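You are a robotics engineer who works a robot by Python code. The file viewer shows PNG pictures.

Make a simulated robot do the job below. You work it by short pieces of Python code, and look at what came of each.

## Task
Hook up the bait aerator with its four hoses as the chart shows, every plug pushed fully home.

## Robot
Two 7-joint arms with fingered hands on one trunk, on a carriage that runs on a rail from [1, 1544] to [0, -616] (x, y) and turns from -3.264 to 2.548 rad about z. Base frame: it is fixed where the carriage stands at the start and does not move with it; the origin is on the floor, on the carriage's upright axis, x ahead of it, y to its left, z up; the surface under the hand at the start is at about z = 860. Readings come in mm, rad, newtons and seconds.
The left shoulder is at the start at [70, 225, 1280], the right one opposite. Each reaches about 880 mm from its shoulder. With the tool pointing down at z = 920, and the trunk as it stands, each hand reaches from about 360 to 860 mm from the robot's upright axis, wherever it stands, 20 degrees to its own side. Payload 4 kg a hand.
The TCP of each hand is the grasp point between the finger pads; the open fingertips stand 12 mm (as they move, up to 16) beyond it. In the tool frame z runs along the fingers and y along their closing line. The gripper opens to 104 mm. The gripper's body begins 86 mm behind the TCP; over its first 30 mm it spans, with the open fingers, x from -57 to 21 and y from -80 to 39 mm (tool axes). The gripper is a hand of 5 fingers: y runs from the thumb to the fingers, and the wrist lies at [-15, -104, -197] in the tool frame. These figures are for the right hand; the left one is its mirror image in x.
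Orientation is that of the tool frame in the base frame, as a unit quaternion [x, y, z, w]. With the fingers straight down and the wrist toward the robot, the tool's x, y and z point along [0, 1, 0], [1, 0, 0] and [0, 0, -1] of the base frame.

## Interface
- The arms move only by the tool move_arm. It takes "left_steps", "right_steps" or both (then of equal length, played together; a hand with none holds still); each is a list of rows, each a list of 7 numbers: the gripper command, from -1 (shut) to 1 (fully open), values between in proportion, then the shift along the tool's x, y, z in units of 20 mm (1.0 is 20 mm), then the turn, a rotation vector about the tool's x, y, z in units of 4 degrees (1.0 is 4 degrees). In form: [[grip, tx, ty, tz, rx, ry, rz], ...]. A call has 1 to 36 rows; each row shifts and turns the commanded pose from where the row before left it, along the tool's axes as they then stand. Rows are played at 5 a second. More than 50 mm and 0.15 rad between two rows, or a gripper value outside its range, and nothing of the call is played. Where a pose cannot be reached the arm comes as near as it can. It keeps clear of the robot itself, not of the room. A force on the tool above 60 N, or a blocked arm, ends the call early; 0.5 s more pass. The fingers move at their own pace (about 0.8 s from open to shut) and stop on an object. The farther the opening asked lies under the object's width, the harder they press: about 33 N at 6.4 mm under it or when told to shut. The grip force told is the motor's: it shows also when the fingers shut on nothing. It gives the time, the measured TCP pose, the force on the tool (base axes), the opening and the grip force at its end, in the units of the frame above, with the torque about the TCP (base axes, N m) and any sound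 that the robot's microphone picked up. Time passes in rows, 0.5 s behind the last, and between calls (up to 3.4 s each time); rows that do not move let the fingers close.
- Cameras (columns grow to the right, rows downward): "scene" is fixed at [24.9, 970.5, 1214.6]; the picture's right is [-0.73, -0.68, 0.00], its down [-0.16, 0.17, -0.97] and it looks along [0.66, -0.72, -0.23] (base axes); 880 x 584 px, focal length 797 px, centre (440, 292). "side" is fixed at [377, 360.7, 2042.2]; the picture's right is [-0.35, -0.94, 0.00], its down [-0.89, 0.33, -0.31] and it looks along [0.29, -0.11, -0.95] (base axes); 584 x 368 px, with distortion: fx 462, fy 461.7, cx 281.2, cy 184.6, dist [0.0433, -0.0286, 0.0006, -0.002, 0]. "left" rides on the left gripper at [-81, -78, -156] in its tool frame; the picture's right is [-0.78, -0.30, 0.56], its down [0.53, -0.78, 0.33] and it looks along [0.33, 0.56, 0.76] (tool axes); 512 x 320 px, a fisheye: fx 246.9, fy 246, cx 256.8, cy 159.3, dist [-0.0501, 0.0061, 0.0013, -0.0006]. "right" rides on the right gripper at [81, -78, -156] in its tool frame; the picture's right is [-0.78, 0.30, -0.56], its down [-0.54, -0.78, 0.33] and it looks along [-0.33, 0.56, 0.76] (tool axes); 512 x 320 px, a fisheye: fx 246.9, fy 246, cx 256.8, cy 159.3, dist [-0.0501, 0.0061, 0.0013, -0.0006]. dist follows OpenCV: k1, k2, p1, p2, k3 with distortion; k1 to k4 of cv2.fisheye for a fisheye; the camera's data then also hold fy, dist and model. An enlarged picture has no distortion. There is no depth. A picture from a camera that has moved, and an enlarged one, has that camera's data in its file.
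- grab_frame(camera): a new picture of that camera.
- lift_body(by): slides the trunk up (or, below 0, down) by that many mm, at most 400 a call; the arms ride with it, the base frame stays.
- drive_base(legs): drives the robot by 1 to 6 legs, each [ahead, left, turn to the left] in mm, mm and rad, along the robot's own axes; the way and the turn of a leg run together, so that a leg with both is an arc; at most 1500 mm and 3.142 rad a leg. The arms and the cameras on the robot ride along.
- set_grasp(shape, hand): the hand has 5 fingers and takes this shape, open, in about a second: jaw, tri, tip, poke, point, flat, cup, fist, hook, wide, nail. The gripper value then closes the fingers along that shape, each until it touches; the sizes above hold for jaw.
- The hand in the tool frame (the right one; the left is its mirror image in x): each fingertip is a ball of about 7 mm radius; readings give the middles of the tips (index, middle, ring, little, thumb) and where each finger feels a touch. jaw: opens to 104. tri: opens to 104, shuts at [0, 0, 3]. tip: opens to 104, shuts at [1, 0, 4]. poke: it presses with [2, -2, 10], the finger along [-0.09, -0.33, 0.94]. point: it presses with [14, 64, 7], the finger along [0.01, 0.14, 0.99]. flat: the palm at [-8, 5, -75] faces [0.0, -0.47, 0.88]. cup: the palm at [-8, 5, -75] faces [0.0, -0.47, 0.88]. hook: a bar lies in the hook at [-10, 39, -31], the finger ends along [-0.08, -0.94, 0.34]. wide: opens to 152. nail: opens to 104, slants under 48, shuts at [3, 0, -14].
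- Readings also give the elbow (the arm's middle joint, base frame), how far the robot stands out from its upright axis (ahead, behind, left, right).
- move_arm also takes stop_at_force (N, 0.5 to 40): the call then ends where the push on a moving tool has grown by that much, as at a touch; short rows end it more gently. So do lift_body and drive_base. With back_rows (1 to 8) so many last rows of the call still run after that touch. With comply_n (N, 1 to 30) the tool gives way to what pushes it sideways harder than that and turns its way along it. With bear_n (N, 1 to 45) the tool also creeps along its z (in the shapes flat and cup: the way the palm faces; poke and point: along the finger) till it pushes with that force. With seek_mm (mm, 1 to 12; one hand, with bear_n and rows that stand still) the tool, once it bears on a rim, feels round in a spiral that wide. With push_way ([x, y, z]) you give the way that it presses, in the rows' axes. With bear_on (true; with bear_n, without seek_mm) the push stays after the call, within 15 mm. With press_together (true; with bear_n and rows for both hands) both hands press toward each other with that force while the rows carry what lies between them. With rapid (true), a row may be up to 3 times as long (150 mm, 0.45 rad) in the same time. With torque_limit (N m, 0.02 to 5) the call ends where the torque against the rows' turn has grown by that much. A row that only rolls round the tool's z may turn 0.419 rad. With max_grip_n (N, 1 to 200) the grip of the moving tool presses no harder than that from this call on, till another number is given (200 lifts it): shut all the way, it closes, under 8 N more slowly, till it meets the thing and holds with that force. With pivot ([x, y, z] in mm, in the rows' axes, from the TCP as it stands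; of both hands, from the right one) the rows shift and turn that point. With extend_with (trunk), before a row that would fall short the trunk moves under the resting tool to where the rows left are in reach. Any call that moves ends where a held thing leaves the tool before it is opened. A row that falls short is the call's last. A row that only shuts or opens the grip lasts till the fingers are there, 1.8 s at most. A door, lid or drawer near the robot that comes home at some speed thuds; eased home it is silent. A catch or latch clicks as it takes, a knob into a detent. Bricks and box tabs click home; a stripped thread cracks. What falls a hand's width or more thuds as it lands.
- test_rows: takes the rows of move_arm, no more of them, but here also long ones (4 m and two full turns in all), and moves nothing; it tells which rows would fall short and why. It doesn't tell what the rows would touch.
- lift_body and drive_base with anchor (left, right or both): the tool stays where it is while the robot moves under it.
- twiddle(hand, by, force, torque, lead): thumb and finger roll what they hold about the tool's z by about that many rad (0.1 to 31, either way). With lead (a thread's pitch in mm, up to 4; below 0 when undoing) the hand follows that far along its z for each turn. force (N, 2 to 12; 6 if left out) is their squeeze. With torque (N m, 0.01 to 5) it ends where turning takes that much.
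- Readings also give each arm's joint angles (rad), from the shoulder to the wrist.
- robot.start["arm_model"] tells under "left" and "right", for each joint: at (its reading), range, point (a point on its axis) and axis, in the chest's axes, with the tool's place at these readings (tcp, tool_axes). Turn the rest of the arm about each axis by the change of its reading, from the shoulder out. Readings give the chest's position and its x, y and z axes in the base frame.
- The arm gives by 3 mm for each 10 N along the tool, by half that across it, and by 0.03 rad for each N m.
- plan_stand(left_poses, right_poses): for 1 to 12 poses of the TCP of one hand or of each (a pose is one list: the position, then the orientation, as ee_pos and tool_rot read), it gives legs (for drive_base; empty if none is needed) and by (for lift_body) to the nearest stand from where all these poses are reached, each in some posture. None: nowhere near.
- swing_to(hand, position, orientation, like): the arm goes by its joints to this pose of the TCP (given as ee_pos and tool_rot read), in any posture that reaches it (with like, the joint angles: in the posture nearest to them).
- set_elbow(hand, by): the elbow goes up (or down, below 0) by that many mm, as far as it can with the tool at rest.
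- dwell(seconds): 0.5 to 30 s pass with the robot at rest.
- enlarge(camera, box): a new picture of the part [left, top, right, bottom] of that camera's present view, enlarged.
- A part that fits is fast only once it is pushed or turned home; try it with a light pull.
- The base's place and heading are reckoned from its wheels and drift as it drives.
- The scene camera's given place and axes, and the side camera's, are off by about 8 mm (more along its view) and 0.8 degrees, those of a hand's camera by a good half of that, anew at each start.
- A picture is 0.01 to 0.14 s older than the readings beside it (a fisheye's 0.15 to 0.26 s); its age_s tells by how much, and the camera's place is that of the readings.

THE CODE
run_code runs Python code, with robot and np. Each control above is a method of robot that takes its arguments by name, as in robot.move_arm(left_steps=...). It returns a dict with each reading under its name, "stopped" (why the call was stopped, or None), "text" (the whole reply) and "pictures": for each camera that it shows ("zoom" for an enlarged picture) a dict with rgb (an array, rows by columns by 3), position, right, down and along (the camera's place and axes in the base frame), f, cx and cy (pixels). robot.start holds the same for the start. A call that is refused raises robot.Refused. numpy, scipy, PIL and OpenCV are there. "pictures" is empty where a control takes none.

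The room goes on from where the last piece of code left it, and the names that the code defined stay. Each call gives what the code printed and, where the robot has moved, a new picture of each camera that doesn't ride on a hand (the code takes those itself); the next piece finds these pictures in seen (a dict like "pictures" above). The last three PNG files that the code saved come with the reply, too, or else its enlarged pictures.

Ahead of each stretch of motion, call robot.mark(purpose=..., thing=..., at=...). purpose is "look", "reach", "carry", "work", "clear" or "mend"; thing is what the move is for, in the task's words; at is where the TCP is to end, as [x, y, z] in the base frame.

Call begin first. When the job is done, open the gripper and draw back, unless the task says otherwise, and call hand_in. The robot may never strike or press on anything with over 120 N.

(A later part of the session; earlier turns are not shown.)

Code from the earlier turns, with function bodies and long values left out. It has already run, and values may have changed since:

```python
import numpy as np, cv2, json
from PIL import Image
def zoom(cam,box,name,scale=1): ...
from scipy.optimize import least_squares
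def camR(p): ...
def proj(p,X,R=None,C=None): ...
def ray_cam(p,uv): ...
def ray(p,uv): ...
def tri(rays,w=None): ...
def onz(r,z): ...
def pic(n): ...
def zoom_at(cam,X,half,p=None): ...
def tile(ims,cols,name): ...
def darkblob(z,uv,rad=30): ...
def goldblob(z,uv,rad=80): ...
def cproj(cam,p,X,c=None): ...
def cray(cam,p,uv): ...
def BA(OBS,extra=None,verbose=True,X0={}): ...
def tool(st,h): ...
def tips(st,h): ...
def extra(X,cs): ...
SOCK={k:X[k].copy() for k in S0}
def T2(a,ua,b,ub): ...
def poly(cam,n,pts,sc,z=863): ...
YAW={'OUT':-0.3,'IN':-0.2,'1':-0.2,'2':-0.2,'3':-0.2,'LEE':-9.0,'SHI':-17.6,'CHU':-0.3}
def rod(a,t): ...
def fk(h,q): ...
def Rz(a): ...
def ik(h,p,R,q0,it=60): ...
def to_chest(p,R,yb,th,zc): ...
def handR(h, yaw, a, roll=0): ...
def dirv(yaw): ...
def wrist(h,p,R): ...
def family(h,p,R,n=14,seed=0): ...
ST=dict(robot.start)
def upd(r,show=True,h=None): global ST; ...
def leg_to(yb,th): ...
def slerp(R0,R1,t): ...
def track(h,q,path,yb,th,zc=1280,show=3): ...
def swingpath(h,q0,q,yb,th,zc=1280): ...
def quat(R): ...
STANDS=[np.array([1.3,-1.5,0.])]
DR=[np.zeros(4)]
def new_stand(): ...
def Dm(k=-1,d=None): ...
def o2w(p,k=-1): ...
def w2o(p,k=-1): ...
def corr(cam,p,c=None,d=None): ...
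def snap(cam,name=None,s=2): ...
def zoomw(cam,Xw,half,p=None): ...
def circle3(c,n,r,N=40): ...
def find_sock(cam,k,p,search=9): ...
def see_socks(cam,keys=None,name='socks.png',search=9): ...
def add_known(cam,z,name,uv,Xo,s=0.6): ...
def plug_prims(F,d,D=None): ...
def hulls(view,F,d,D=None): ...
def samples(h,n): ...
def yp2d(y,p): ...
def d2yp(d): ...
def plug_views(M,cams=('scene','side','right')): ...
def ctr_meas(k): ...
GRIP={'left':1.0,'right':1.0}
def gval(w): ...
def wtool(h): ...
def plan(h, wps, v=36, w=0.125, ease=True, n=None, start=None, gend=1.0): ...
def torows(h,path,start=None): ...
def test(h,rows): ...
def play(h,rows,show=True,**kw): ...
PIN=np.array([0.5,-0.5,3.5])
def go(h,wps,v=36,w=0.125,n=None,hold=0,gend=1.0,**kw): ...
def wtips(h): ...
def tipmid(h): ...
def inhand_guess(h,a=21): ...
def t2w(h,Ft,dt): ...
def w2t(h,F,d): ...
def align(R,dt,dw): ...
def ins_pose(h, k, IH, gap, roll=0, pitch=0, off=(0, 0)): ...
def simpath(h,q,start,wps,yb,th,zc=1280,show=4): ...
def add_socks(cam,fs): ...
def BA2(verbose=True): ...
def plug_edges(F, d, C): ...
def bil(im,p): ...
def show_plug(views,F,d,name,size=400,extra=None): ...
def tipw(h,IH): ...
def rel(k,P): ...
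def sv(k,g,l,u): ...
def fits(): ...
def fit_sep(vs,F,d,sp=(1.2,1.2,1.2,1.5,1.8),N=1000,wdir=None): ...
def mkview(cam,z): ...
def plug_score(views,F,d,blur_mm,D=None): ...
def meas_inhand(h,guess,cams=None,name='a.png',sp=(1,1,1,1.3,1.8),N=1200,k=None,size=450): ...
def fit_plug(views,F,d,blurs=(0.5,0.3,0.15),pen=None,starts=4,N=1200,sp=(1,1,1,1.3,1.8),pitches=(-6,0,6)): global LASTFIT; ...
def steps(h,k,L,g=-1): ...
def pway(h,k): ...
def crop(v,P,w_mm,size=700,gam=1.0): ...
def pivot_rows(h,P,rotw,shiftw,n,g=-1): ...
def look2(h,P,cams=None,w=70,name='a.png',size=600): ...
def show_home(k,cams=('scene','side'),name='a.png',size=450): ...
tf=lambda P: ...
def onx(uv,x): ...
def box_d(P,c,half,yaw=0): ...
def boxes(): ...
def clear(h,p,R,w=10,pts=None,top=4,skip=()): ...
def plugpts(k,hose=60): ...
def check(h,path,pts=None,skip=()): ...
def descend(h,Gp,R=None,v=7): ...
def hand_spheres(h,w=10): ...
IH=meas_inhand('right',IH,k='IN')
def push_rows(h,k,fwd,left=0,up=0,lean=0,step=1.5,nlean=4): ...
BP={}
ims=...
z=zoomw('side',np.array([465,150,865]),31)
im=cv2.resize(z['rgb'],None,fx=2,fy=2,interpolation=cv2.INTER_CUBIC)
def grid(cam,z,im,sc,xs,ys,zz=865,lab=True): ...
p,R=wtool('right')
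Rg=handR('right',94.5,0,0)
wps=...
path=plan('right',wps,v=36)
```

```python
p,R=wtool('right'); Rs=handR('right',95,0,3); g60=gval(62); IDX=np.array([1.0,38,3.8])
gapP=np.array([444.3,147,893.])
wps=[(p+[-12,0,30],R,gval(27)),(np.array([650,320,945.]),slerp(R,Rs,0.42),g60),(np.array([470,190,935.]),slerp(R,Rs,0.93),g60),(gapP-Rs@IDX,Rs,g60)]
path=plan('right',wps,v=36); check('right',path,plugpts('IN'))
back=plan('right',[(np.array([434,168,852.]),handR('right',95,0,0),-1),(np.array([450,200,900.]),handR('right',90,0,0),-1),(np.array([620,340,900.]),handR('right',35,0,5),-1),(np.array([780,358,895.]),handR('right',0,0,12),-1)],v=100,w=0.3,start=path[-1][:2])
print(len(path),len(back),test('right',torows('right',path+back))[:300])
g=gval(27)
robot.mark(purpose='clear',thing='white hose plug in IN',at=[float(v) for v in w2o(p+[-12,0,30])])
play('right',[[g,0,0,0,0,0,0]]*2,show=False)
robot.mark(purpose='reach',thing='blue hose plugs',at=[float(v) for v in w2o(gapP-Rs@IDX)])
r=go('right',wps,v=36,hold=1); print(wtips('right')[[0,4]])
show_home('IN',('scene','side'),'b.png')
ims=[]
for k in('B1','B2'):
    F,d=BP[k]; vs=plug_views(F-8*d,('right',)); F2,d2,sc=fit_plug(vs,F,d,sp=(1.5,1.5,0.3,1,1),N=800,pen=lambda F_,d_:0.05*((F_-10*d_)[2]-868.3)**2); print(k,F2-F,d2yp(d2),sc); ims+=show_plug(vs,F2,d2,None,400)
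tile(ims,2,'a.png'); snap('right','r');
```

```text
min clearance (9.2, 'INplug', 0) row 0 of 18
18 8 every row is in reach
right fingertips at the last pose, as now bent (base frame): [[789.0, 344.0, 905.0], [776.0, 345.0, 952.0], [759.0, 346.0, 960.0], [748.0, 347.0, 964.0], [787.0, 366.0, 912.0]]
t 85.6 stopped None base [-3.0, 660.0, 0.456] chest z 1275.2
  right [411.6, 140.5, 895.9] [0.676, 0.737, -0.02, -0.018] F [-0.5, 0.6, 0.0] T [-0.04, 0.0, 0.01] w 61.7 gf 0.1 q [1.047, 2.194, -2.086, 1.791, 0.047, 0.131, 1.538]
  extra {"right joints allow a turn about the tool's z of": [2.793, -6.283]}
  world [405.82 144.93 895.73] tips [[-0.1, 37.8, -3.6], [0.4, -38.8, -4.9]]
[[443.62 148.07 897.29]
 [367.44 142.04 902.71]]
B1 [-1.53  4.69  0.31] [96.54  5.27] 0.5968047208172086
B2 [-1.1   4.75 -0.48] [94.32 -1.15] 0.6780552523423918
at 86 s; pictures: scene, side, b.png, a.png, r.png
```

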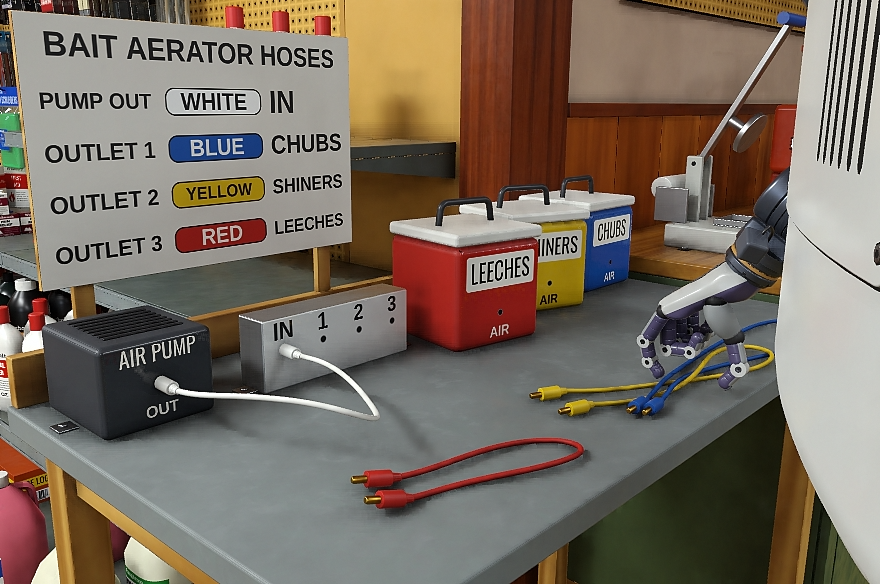

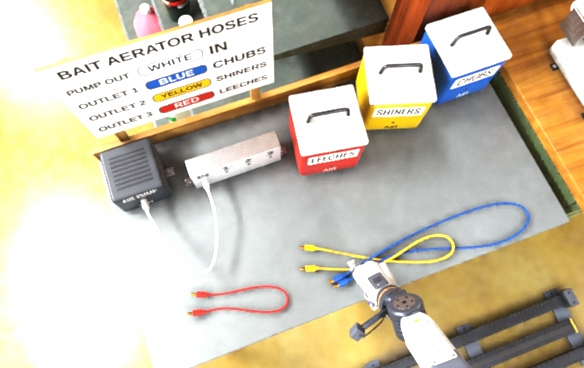

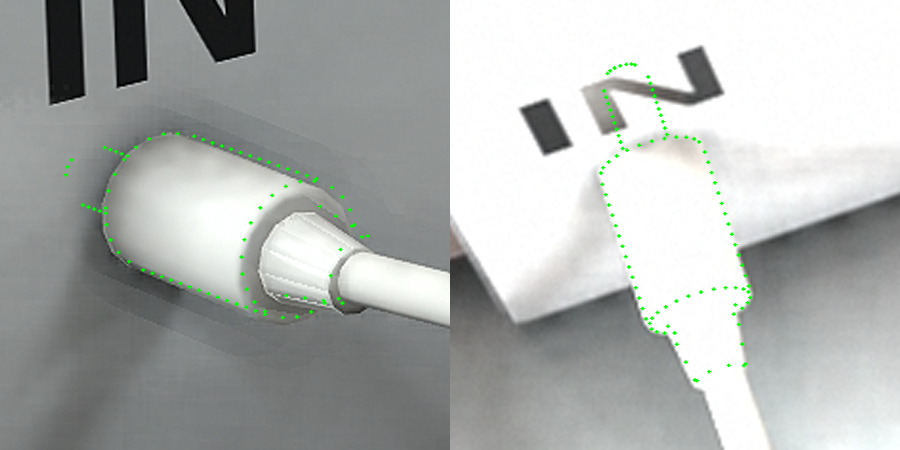

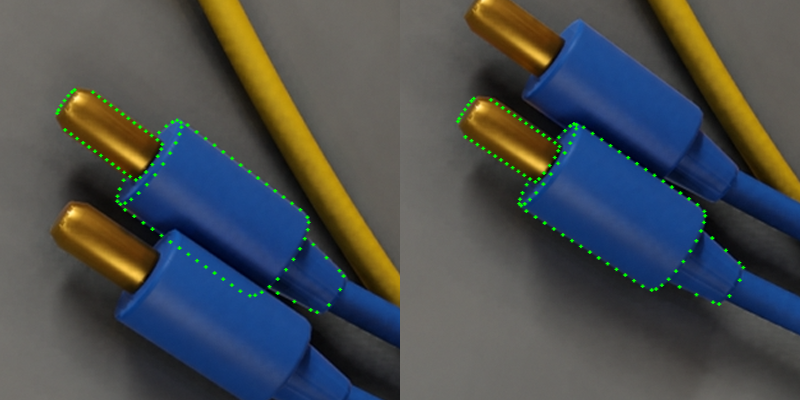

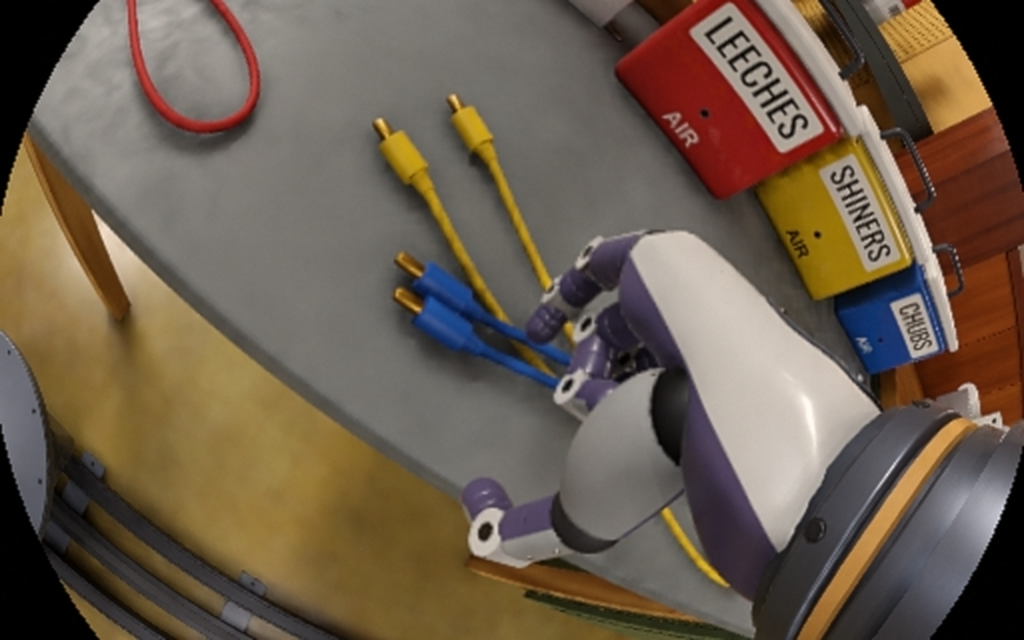

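```python
def relocal(cam,items,rot=True,verbose=True):
    # items: (picture, uv, world point, sigma). Fits a local drift for the present arm pose; cameras and sockets stay fixed.
    x,y,t=ST['robot x, y, heading']; Q0,t0=Dm(); pv=np.array(ST[cam+'_ee_pos'],float)*[1,1,0]
    d0=np.array([*(Q0@pv+t0-pv)[:2],DR[-1][2],DR[-1][3]]); STANDS.append(pv); DR.append(d0.copy()); k=len(DR)-1
    def res(d):
        r=[]
        for z,uv,X,s in items:
            z['stand']=k; R,C=corr(cam,z,None,d); dd=R@ray_cam(z,uv); v=X-C; r.append((v-dd*(v@dd))/s)
        r.append([(d[0]-d0[0])/6,(d[1]-d0[1])/6,(d[2]-d0[2])/(0.006 if rot else 1e-5),d[3]/0.7]); return np.concatenate(r)
    s=least_squares(res,d0,loss='soft_l1',f_scale=2); DR[-1]=s.x
    if verbose: print('local shift',(s.x-d0)[[0,1,3]],'turn',np.degrees(s.x[2]-d0[2]).round(2),'resid',np.linalg.norm(res(s.x)[:-4].reshape(-1,3),axis=1))
def sock_items(fs): return [(f['z'],f['uv'],SOCK[k],0.5+0.002*np.linalg.norm(SOCK[k]-f['z']['position'])) for k,f in fs.items() if f['ok']]
fs=see_socks('right',['LEE','SHI','CHU','3','2'])
items=sock_items(fs); z=vs[0][0]; items.append((z,cproj('right',z,F2-8*d2)[0],F-8*d,0.4))
relocal('right',items); print(wtips('right')[[0,4]])
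tp=wtips('right'); vs=plug_views(np.array([444,160,880.]),('scene','side','right'))
ims=[]
for v in vs:
    im,back=crop(v,np.array([444,160,880.]),80,450); ims.append(im)
    sc=450/(80*v[0]['f']/((np.array([444,160,880.])-v[2])@v[1])[2]); c=proj(v[0],np.array([444,160,880.]),v[1],v[2])[0]
    for P,r_ in[(tp[0],7),(np.array([444.3,147,868]),7)]:
        u=(proj(v[0],P,v[1],v[2])[0]-c)*sc+225; cv2.circle(im,(int(u[0]),int(u[1])),int(r_*sc*v[0]['f']/((P-v[2])@v[1])[2]),(0,255,0),1)
tile(ims,3,'a.png');
```

```text
right LEE True d [-18.16 -17.31] score 1.5 ratio 1.26
right SHI True d [-14.33 -12.48] score 1.66 ratio 1.29
right CHU True d [-10.63  -7.15] score 1.38 ratio 1.13
local shift [ 1.13 -4.71  0.28] turn -0.08 resid [0.11 0.22 0.34 0.02]
[[444.75 143.32 897.57]
 [368.56 137.39 902.99]]
at 86 s; pictures: socks.png, a.png
```

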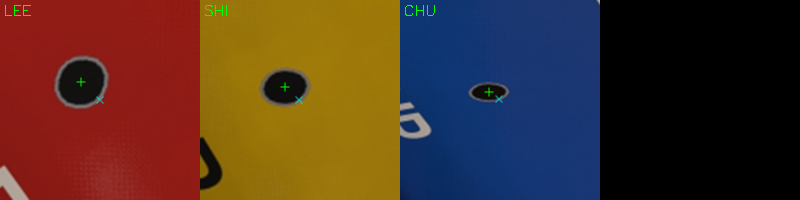

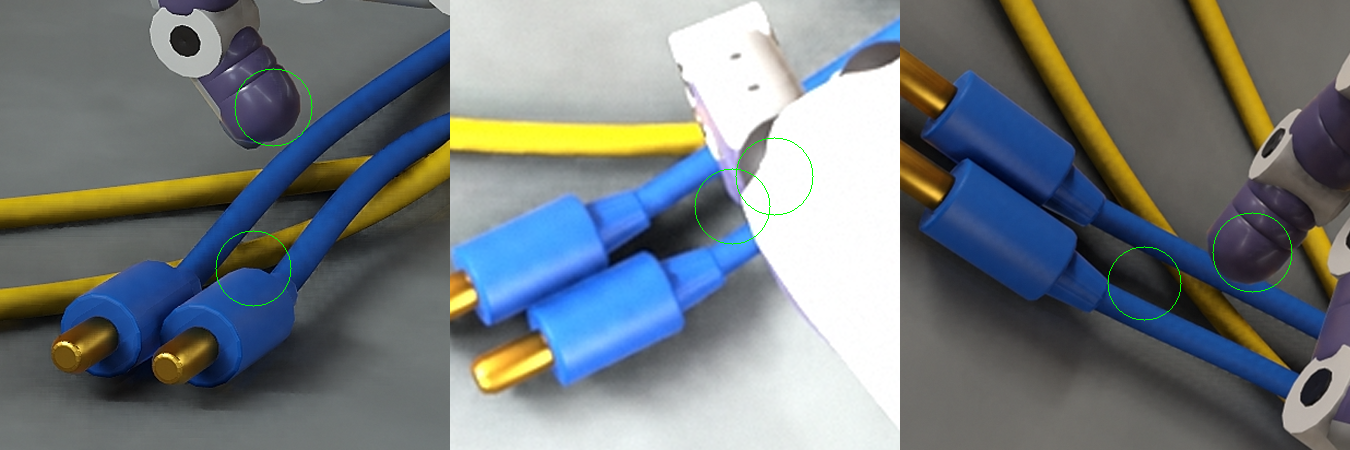

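```python
p,R=wtool('right'); g=gval(94); IDX=np.array([0.8,53,2.0])
r=go('right',[(np.array([444.6,146.5,883])-R@IDX,R,g)],n=4,gend=0.6,hold=2); tp=wtips('right'); print(tp[[0,4]])
def marks(P0,pts,cams,w=80,size=450,name='a.png'):
    vs=plug_views(P0,cams); ims=[]
    for v in vs:
        im,back=crop(v,P0,w,size); ims.append(im); sc=size/(w*v[0]['f']/((P0-v[2])@v[1])[2]); c=proj(v[0],P0,v[1],v[2])[0]
        for P,r_ in pts:
            u=(proj(v[0],P,v[1],v[2])[0]-c)*sc+size/2; cv2.circle(im,(int(u[0]),int(u[1])),max(2,int(r_*sc*v[0]['f']/((P-v[2])@v[1])[2])),(0,255,0),1)
    tile(ims,len(ims),name)
marks(np.array([444,160,880.]),[(tp[0],7),(np.array([444.3,147,868]),7)],('scene','side','right'))
```

```text
t 86.8 stopped None base [-3.0, 660.0, 0.456] chest z 1275.2
  right [398.1, 140.0, 890.3] [0.675, 0.737, -0.021, -0.017] F [-0.5, -0.8, 0.9] T [0.02, 0.0, -0.02] w 93.6 gf 0.1 q [1.096, 2.224, -2.138, 1.799, 0.035, 0.129, 1.506]
  extra {'left_mean force': [-0.45, -0.24, 0.06], 'right_mean force': [0.15, -0.25, -0.17], "right joints allow a turn about the tool's z of": [2.793, -6.283]}
  world [393.44 139.75 890.41] tips [[0.0, 53.9, 3.8], [-0.1, -55.0, 2.5]]
[[446.86 144.32 883.71]
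 [338.6  134.94 890.88]]
at 87 s; pictures: scene, side, a.png
```

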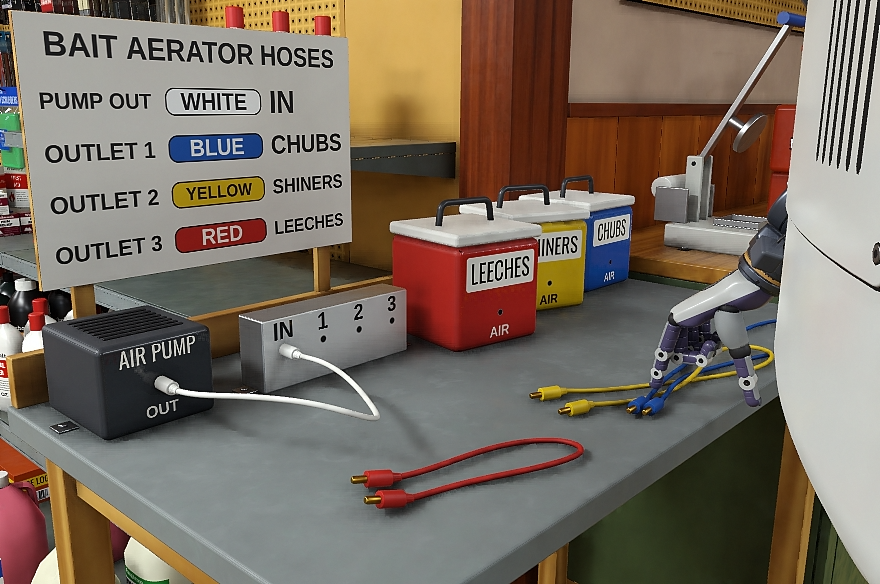

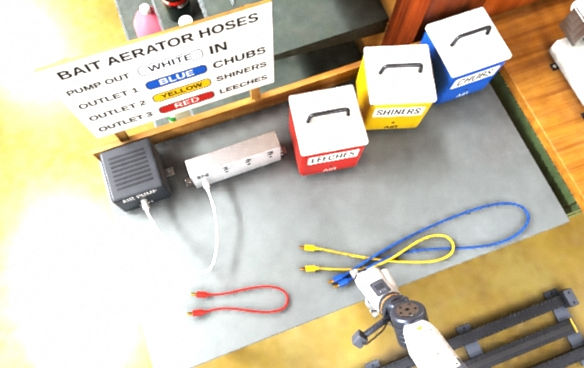

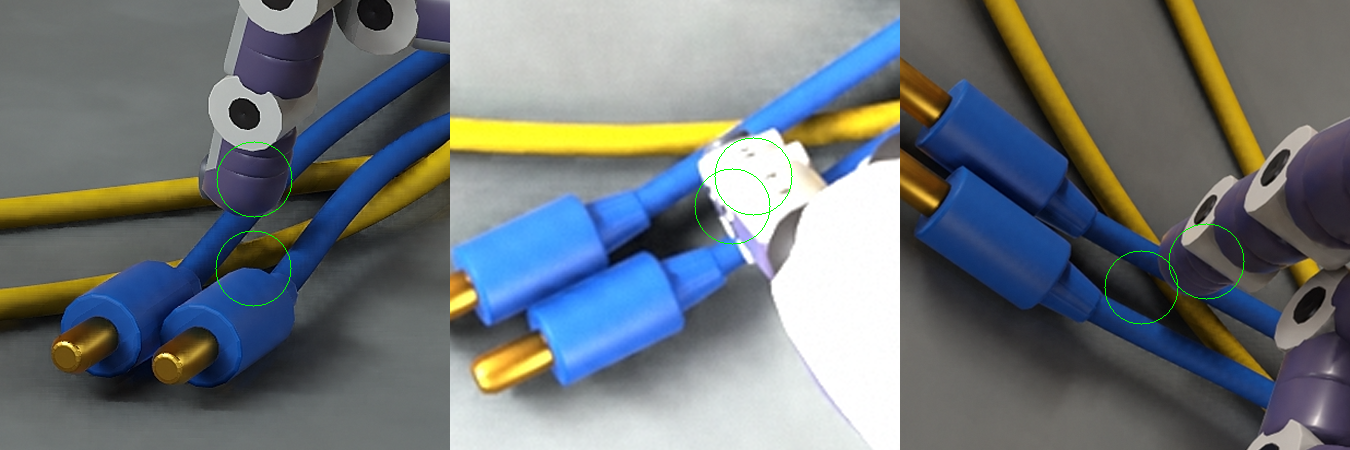

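```python
def wsteps(h,L,g=None):
    p,R=wtool(h); g=GRIP[h] if g is None else g
    return [[g]+[float(x) for x in R.T@np.array(v,float)/20]+[0,0,0] for v in L]
robot.mark(purpose='work',thing='part the two blue hose plugs',at=[float(v) for v in w2o(wtool('right')[0]+[42,5,-14])])
r=play('right',wsteps('right',[(-2.5,1.2,-4),(-0.7,0.5,-4),(0,0,-3.5),(0,0,-2.8)]),stop_at_force=4); tp=wtips('right'); print(tp[[0,4]])
marks(np.array([444,160,872.]),[(tp[0],7)],('scene','side','right'))
```

```text
t 88.3 stopped stopped in row 4 (right hand): the force on the tool changed by as much as was asked; the commanded pose now lies on the row's line, as far along as the tool got base [-3.0, 660.0, 0.456] chest z 1275.2
  right [395.9, 143.0, 881.3] [0.675, 0.737, -0.019, -0.018] F [-1.0, -0.7, 1.1] T [-0.02, -0.08, -0.04] w 95.6 gf 0.0 q [1.143, 2.215, -2.178, 1.791, 0.035, 0.117, 1.489]
  extra {"right joints allow a turn about the tool's z of": [2.793, -6.283], 'stopped in row 4 (right hand)': "the force on the tool changed by as much as was asked; the commanded pose now lies on the row's line, as far along as the tool got"}
  world [391.25 142.76 881.41] tips [[-0.2, 53.5, 3.9], [-0.1, -55.0, 2.5]]
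[[444.29 147.12 874.71]
 [336.4  137.94 881.79]]
at 89 s; pictures: scene, side, a.png
```

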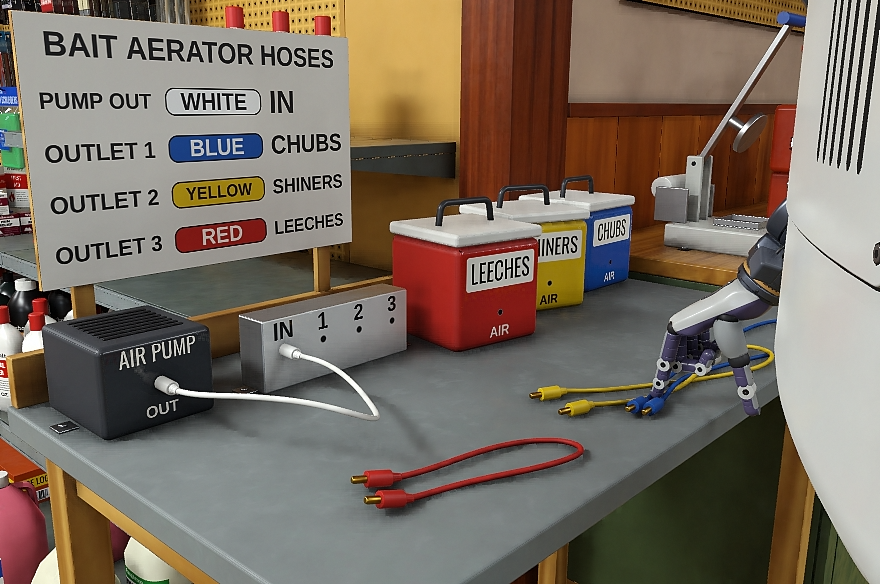

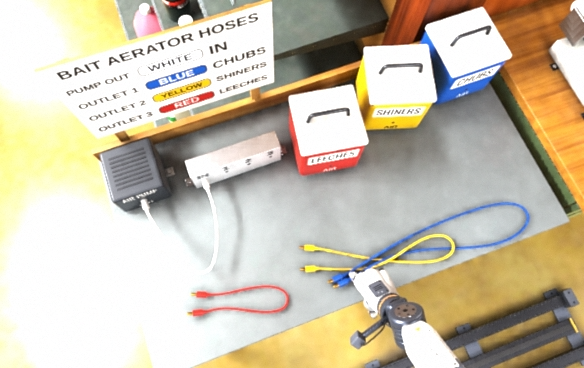

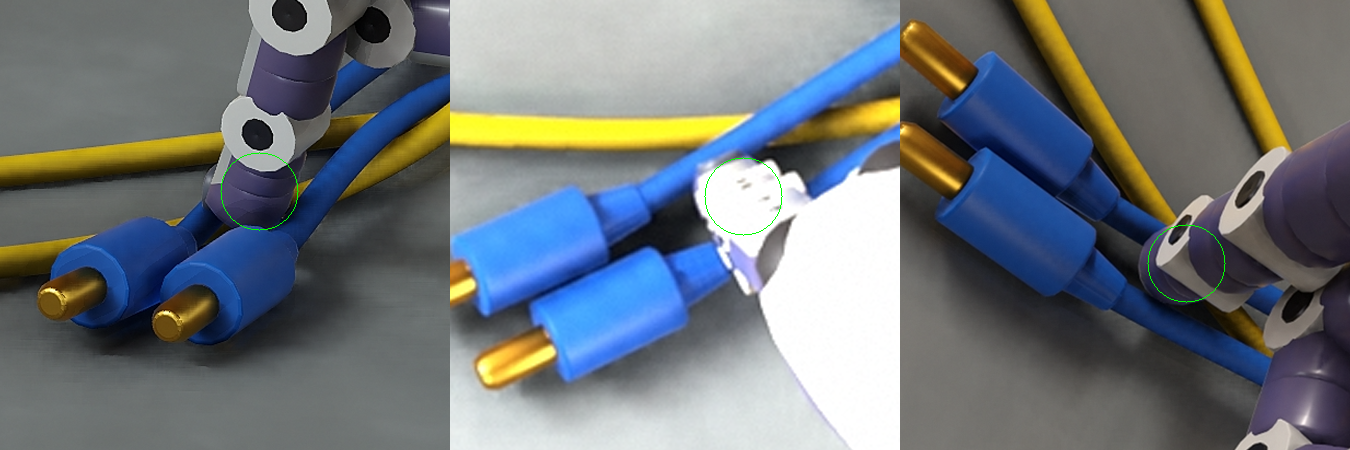

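```python
L=[(-2.5,0.5,-1.5),(-0.5,0.5,-2.5),(3,0.5,-1.0)]+[(5,0.5,-0.2)]*8+[(3,0,0)]
r=play('right',wsteps('right',L),stop_at_force=6); tp=wtips('right'); print(tp[[0,4]])
marks(np.array([465,180,868.]),[(tp[0],7)],('scene','side','right'),w=130)
```

```text
t 92.4 stopped None base [-3.0, 660.0, 0.456] chest z 1275.2
  right [437.1, 147.7, 874.2] [0.675, 0.737, -0.02, -0.017] F [-1.2, -0.1, 1.2] T [0.0, -0.13, 0.0] w 92.9 gf 0.1 q [1.098, 2.103, -2.121, 1.74, 0.08, 0.087, 1.527]
  extra {"right joints allow a turn about the tool's z of": [2.793, -6.283]}
  world [432.46 147.37 874.31] tips [[0.8, 54.2, 4.4], [-0.1, -55.0, 2.5]]
[[486.08 152.77 867.07]
 [377.61 142.56 874.7 ]]
at 93 s; pictures: scene, side, a.png
```

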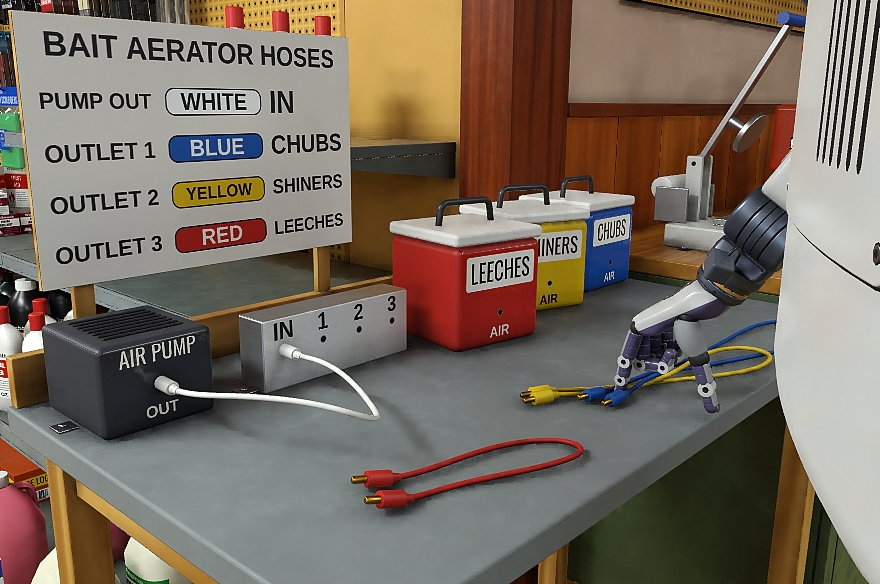

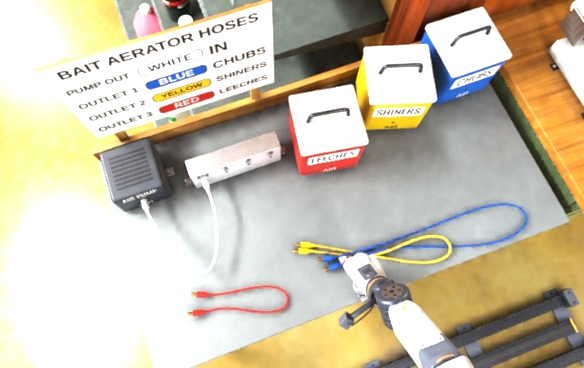

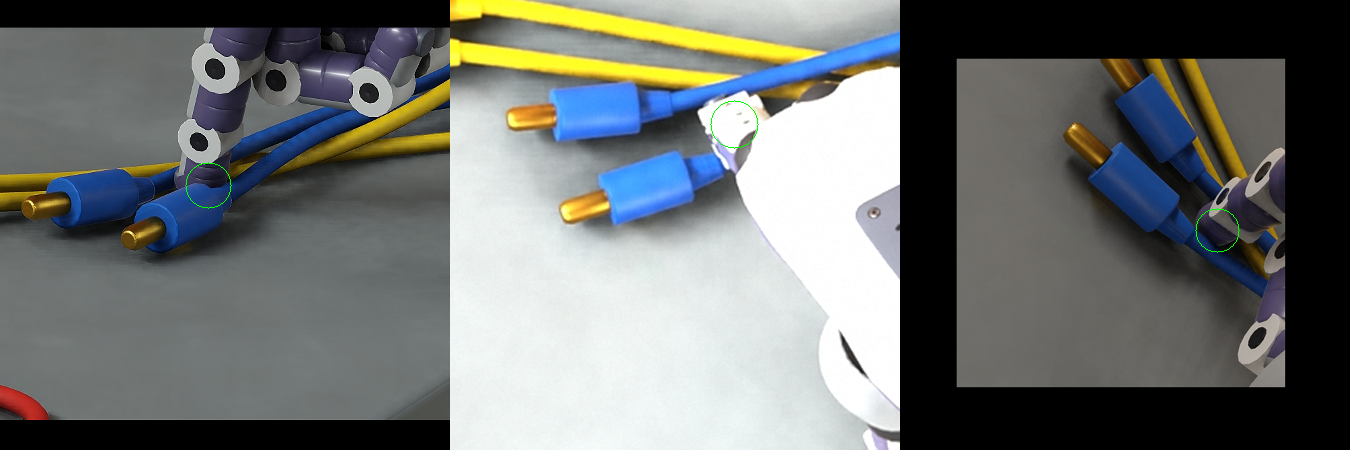

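```python
z=zoomw('side',np.array([490,170,865]),40); im=cv2.resize(z['rgb'],None,fx=2,fy=2,interpolation=cv2.INTER_CUBIC)
Image.fromarray(grid('side',z,im,2,range(400,600,20),range(40,340,20))).save('b.png')
zoom('scene',[510,320,790,440],'s_cross',1.3)
ims=[]
for k,M,yw in(('B1',(503,185,868),80),('B2',(477,176,868),92)):
    d=yp2d(yw,3); F=np.array(M)+10*d; vs=plug_views(F-8*d,('scene','side','right')); F2,d2,sc=fit_plug(vs[1:2],F,d,sp=(2.5,3,0.3,2,1),N=1200,blurs=(0.8,0.4,0.2),pen=lambda F_,d_:0.05*((F_-10*d_)[2]-868.3)**2); F2,d2,sc=fit_plug(vs,F2,d2,sp=(0.6,0.6,0.6,1,1),N=400); print(k,F2,d2yp(d2),sc); BP[k]=(F2,d2); ims+=show_plug(vs,F2,d2,None,330)
tile(ims,3,'a.png');
```

```text
s_cross (584, 880, 3) {'position': array([  24.9,  970.5, 1214.6]), 'right': array([-0.73, -0.68,  0.  ]), 'down': array([-0.16,  0.17, -0.97]), 'along': array([ 0.66, -0.72, -0.23]), 'f': 2505.0, 'cx': -220.0, 'cy': 15.4, 'age_s': 0.047}
B1 [503.99 202.69 868.03] [80.55  0.72] 0.5858915448188782
B2 [478.86 195.69 868.05] [86.75  0.25] 0.5428760051727295
at 94 s; pictures: b.png, s_cross.png, a.png
```

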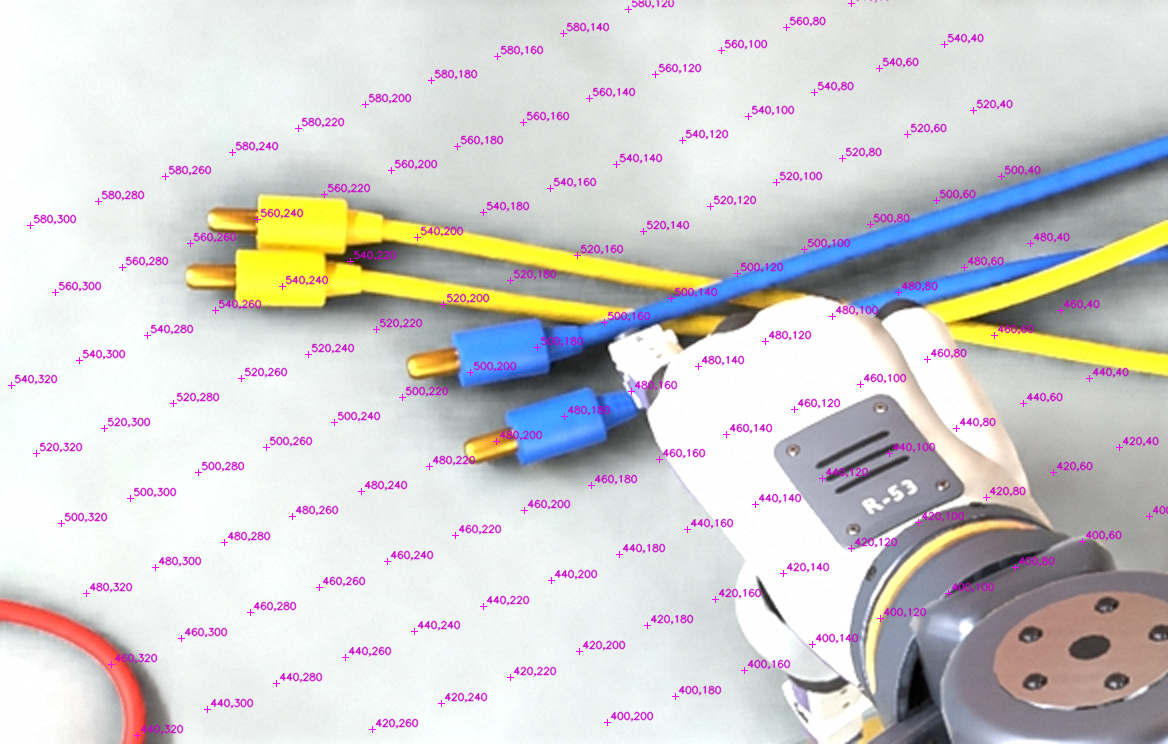

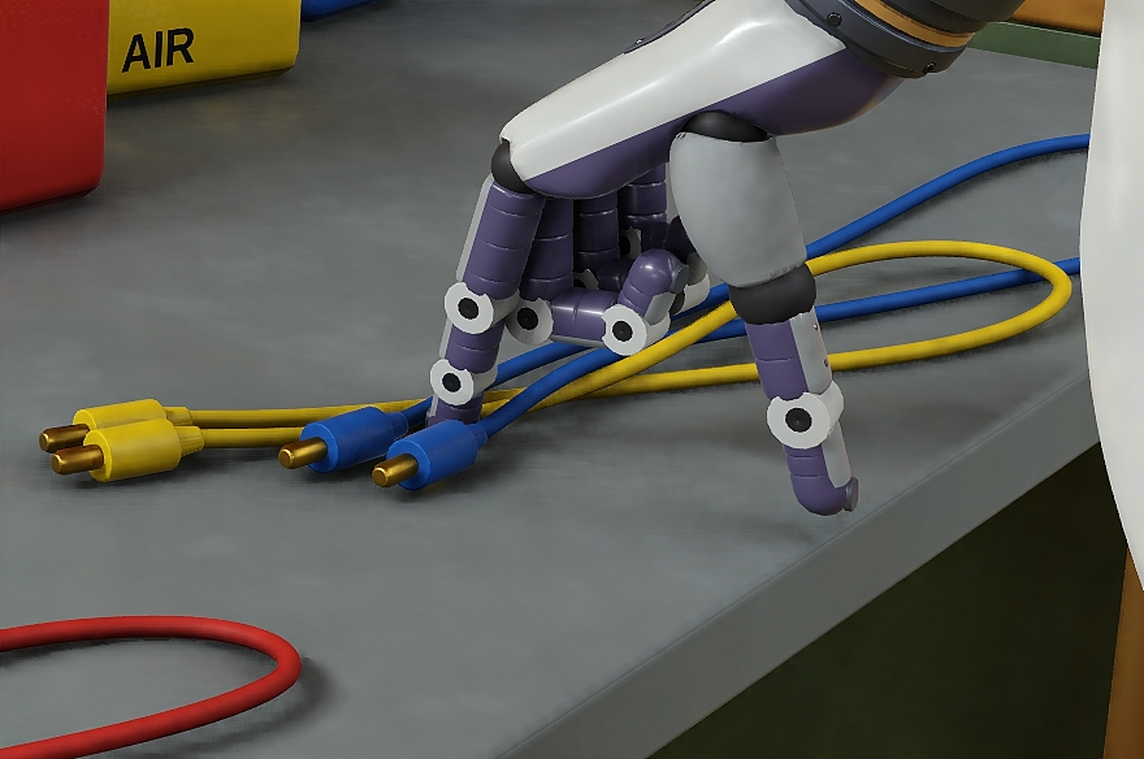

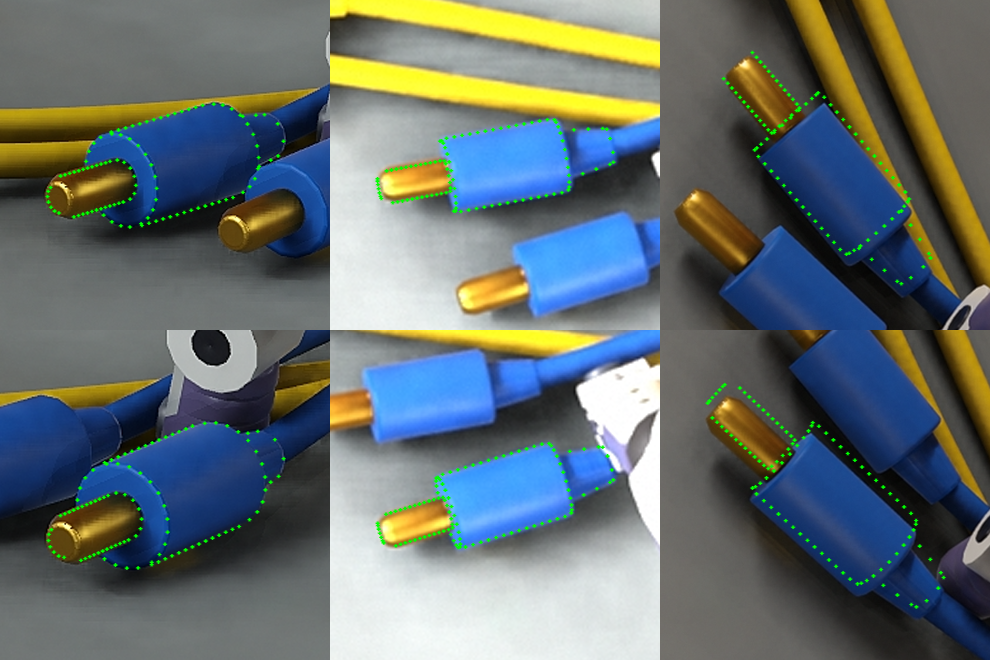

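```python
p,R=wtool('right'); g=GRIP['right']; o=p-np.array([487.5,154,867.1])
robot.mark(purpose='work',thing='push the near blue plug clear of the others',at=[float(v) for v in w2o(o+[460,238,867.8])])
r=go('right',[(o+[481,158,867.8],R,g),(o+[476,172,867.8],R,g),(o+[466,205,867.8],R,g),(o+[460,238,867.8],R,g)],v=7.5); tp=wtips('right'); print(tp[[0,4]])
z=zoomw('side',np.array([490,190,865]),40); im=cv2.resize(z['rgb'],None,fx=2,fy=2,interpolation=cv2.INTER_CUBIC)
Image.fromarray(grid('side',z,im,2,range(400,600,20),range(40,340,20))).save('b.png')
zoom('scene',[510,320,790,460],'s_cross',1.3); snap('right','r');
```

```text
t 96.7 stopped None base [-3.0, 660.0, 0.456] chest z 1275.2
  right [413.5, 231.0, 874.4] [0.675, 0.738, -0.021, -0.017] F [0.1, 1.2, -0.1] T [0.0, 0.0, -0.04] w 95.1 gf 0.1 q [1.148, 2.162, -2.162, 2.032, 0.07, -0.169, 1.485]
  extra {"right joints allow a turn about the tool's z of": [2.443, -5.236]}
  world [409.03 230.72 874.51] tips [[0.8, 54.2, 4.4], [-0.1, -55.0, 2.5]]
[[462.64 236.18 867.19]
 [354.19 225.83 874.98]]
s_cross (584, 880, 3) {'position': array([  24.9,  970.5, 1214.6]), 'right': array([-0.73, -0.68,  0.  ]), 'down': array([-0.16,  0.17, -0.97]), 'along': array([ 0.66, -0.72, -0.23]), 'f': 2505.0, 'cx': -220.0, 'cy': -16.0, 'age_s': 0.051}
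at 97 s; pictures: scene, side, b.png, s_cross.png, r.png
```

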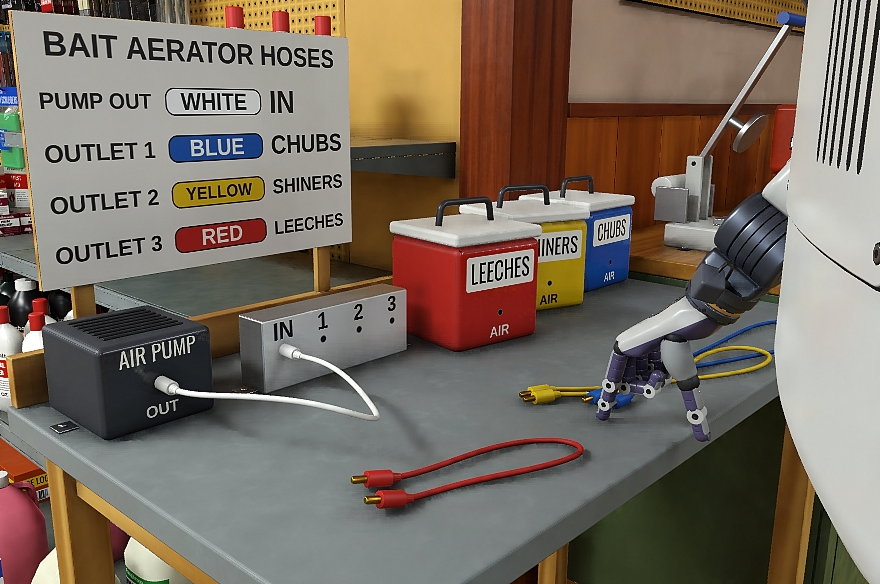

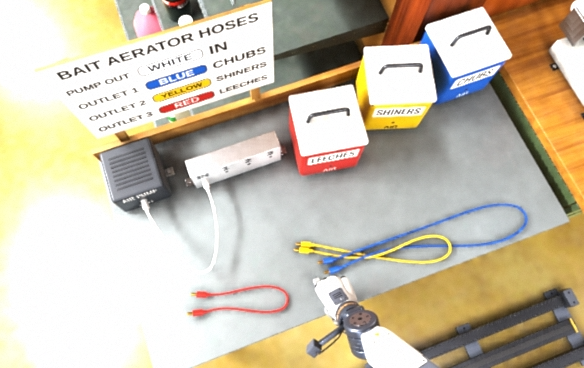

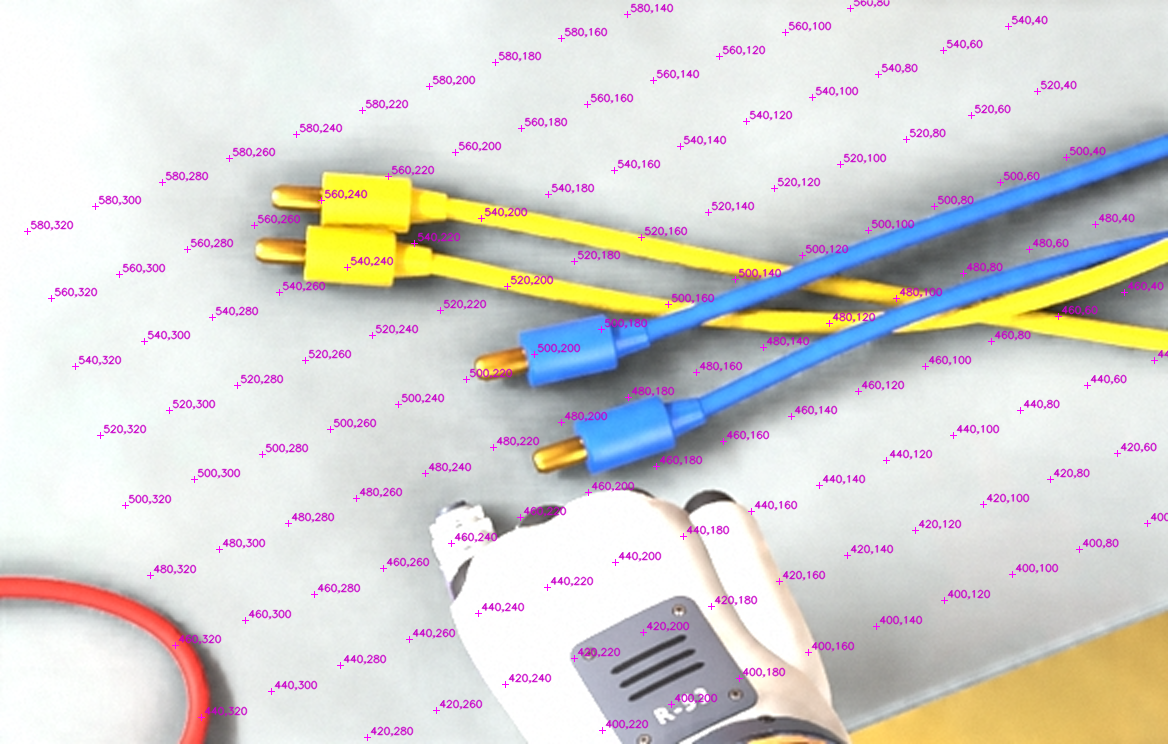

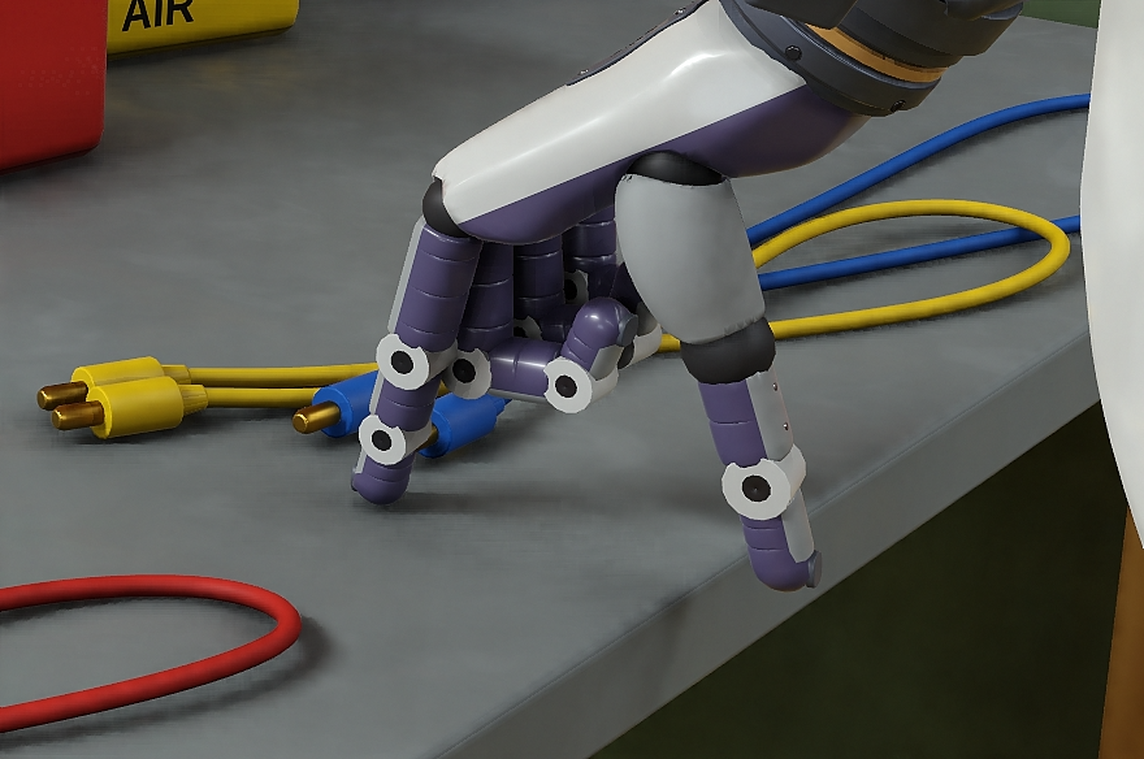

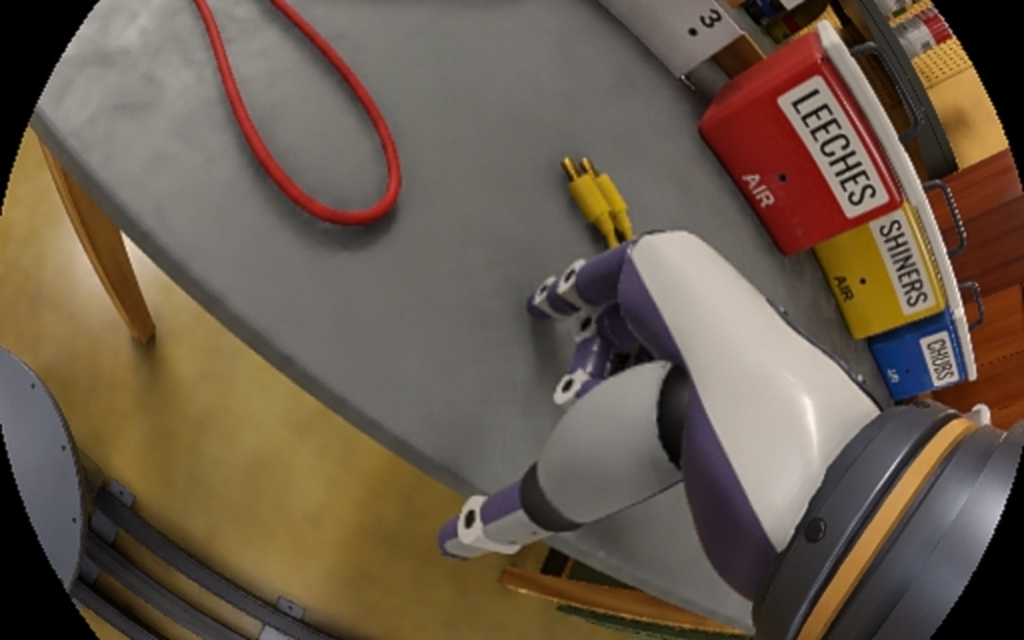

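```python
def fit_table(M,yaw,cams=('side','scene'),z=867.8,sp=(2.5,3,0.3,2,1),name='a.png'):
    d=yp2d(yaw,1); F=np.array([M[0],M[1],z])+10*d; vs=plug_views(F-8*d,cams); pen=lambda F_,d_:0.05*((F_-10*d_)[2]-z)**2
    F2,d2,sc=fit_plug(vs[:1],F,d,sp=sp,N=1600,blurs=(0.8,0.4,0.2),pen=pen); print(F2,d2yp(d2),round(sc,3)); show_plug(vs,F2,d2,name,400); return F2,d2
F,d=fit_table((471.5,187),93); BP['B2']=(F,d)
Gp=F-14*d; Rg=handR('right',d2yp(d)[0],6,0); tcp=Gp-Rg@PIN
robot.mark(purpose='reach',thing='near blue hose plug',at=[float(v) for v in w2o(tcp)])
upd(robot.set_grasp(shape='tip',hand='right'),False); GRIP['right']=1.0
p,R=wtool('right'); g=gval(23)
r=go('right',[(p+[10,-6,22],R,gval(75)),(tcp+[-2,0,24],Rg,g)],v=16,hold=4,max_grip_n=22); tp=wtips('right'); print(tp[[0,4]])
F2,d2=fit_table(F-10*d,d2yp(d)[0],cams=('right','scene'),sp=(1.5,1.5,0.3,1,1),name='b.png'); print(F2-F)
marks(Gp+[10,0,8],[(tp[0],7),(tp[4],7)],('scene','side','right'))
```

```text
[471.5  197.37 867.77] [87.85 -0.03] 0.771
t 100.2 stopped None base [-3.0, 660.0, 0.456] chest z 1275.2
  right [471.4, 183.2, 895.0] [0.72, 0.692, 0.039, -0.037] F [0.6, -0.6, 0.1] T [0.01, -0.02, 0.01] w 19.6 gf 0.0 q [1.073, 2.094, -2.032, 1.81, 0.232, 0.021, 1.574]
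  extra {'left_mean force': [0.07, 0.06, 0.09], 'right_mean force': [-0.22, 0.2, -0.17], "right joints allow a turn about the tool's z of": [2.793, -6.283]}
  world [466.83 182.8  895.11] tips [[1.1, 16.3, 3.3], [0.2, -16.4, 2.1]]
[[483.18 183.57 891.96]
 [450.46 183.91 893.03]]
[467.99 195.83 868.5 ] [89.72  3.33] 0.552
[-3.51 -1.54  0.72]
at 100 s; pictures: scene, side, b.png, a.png
```

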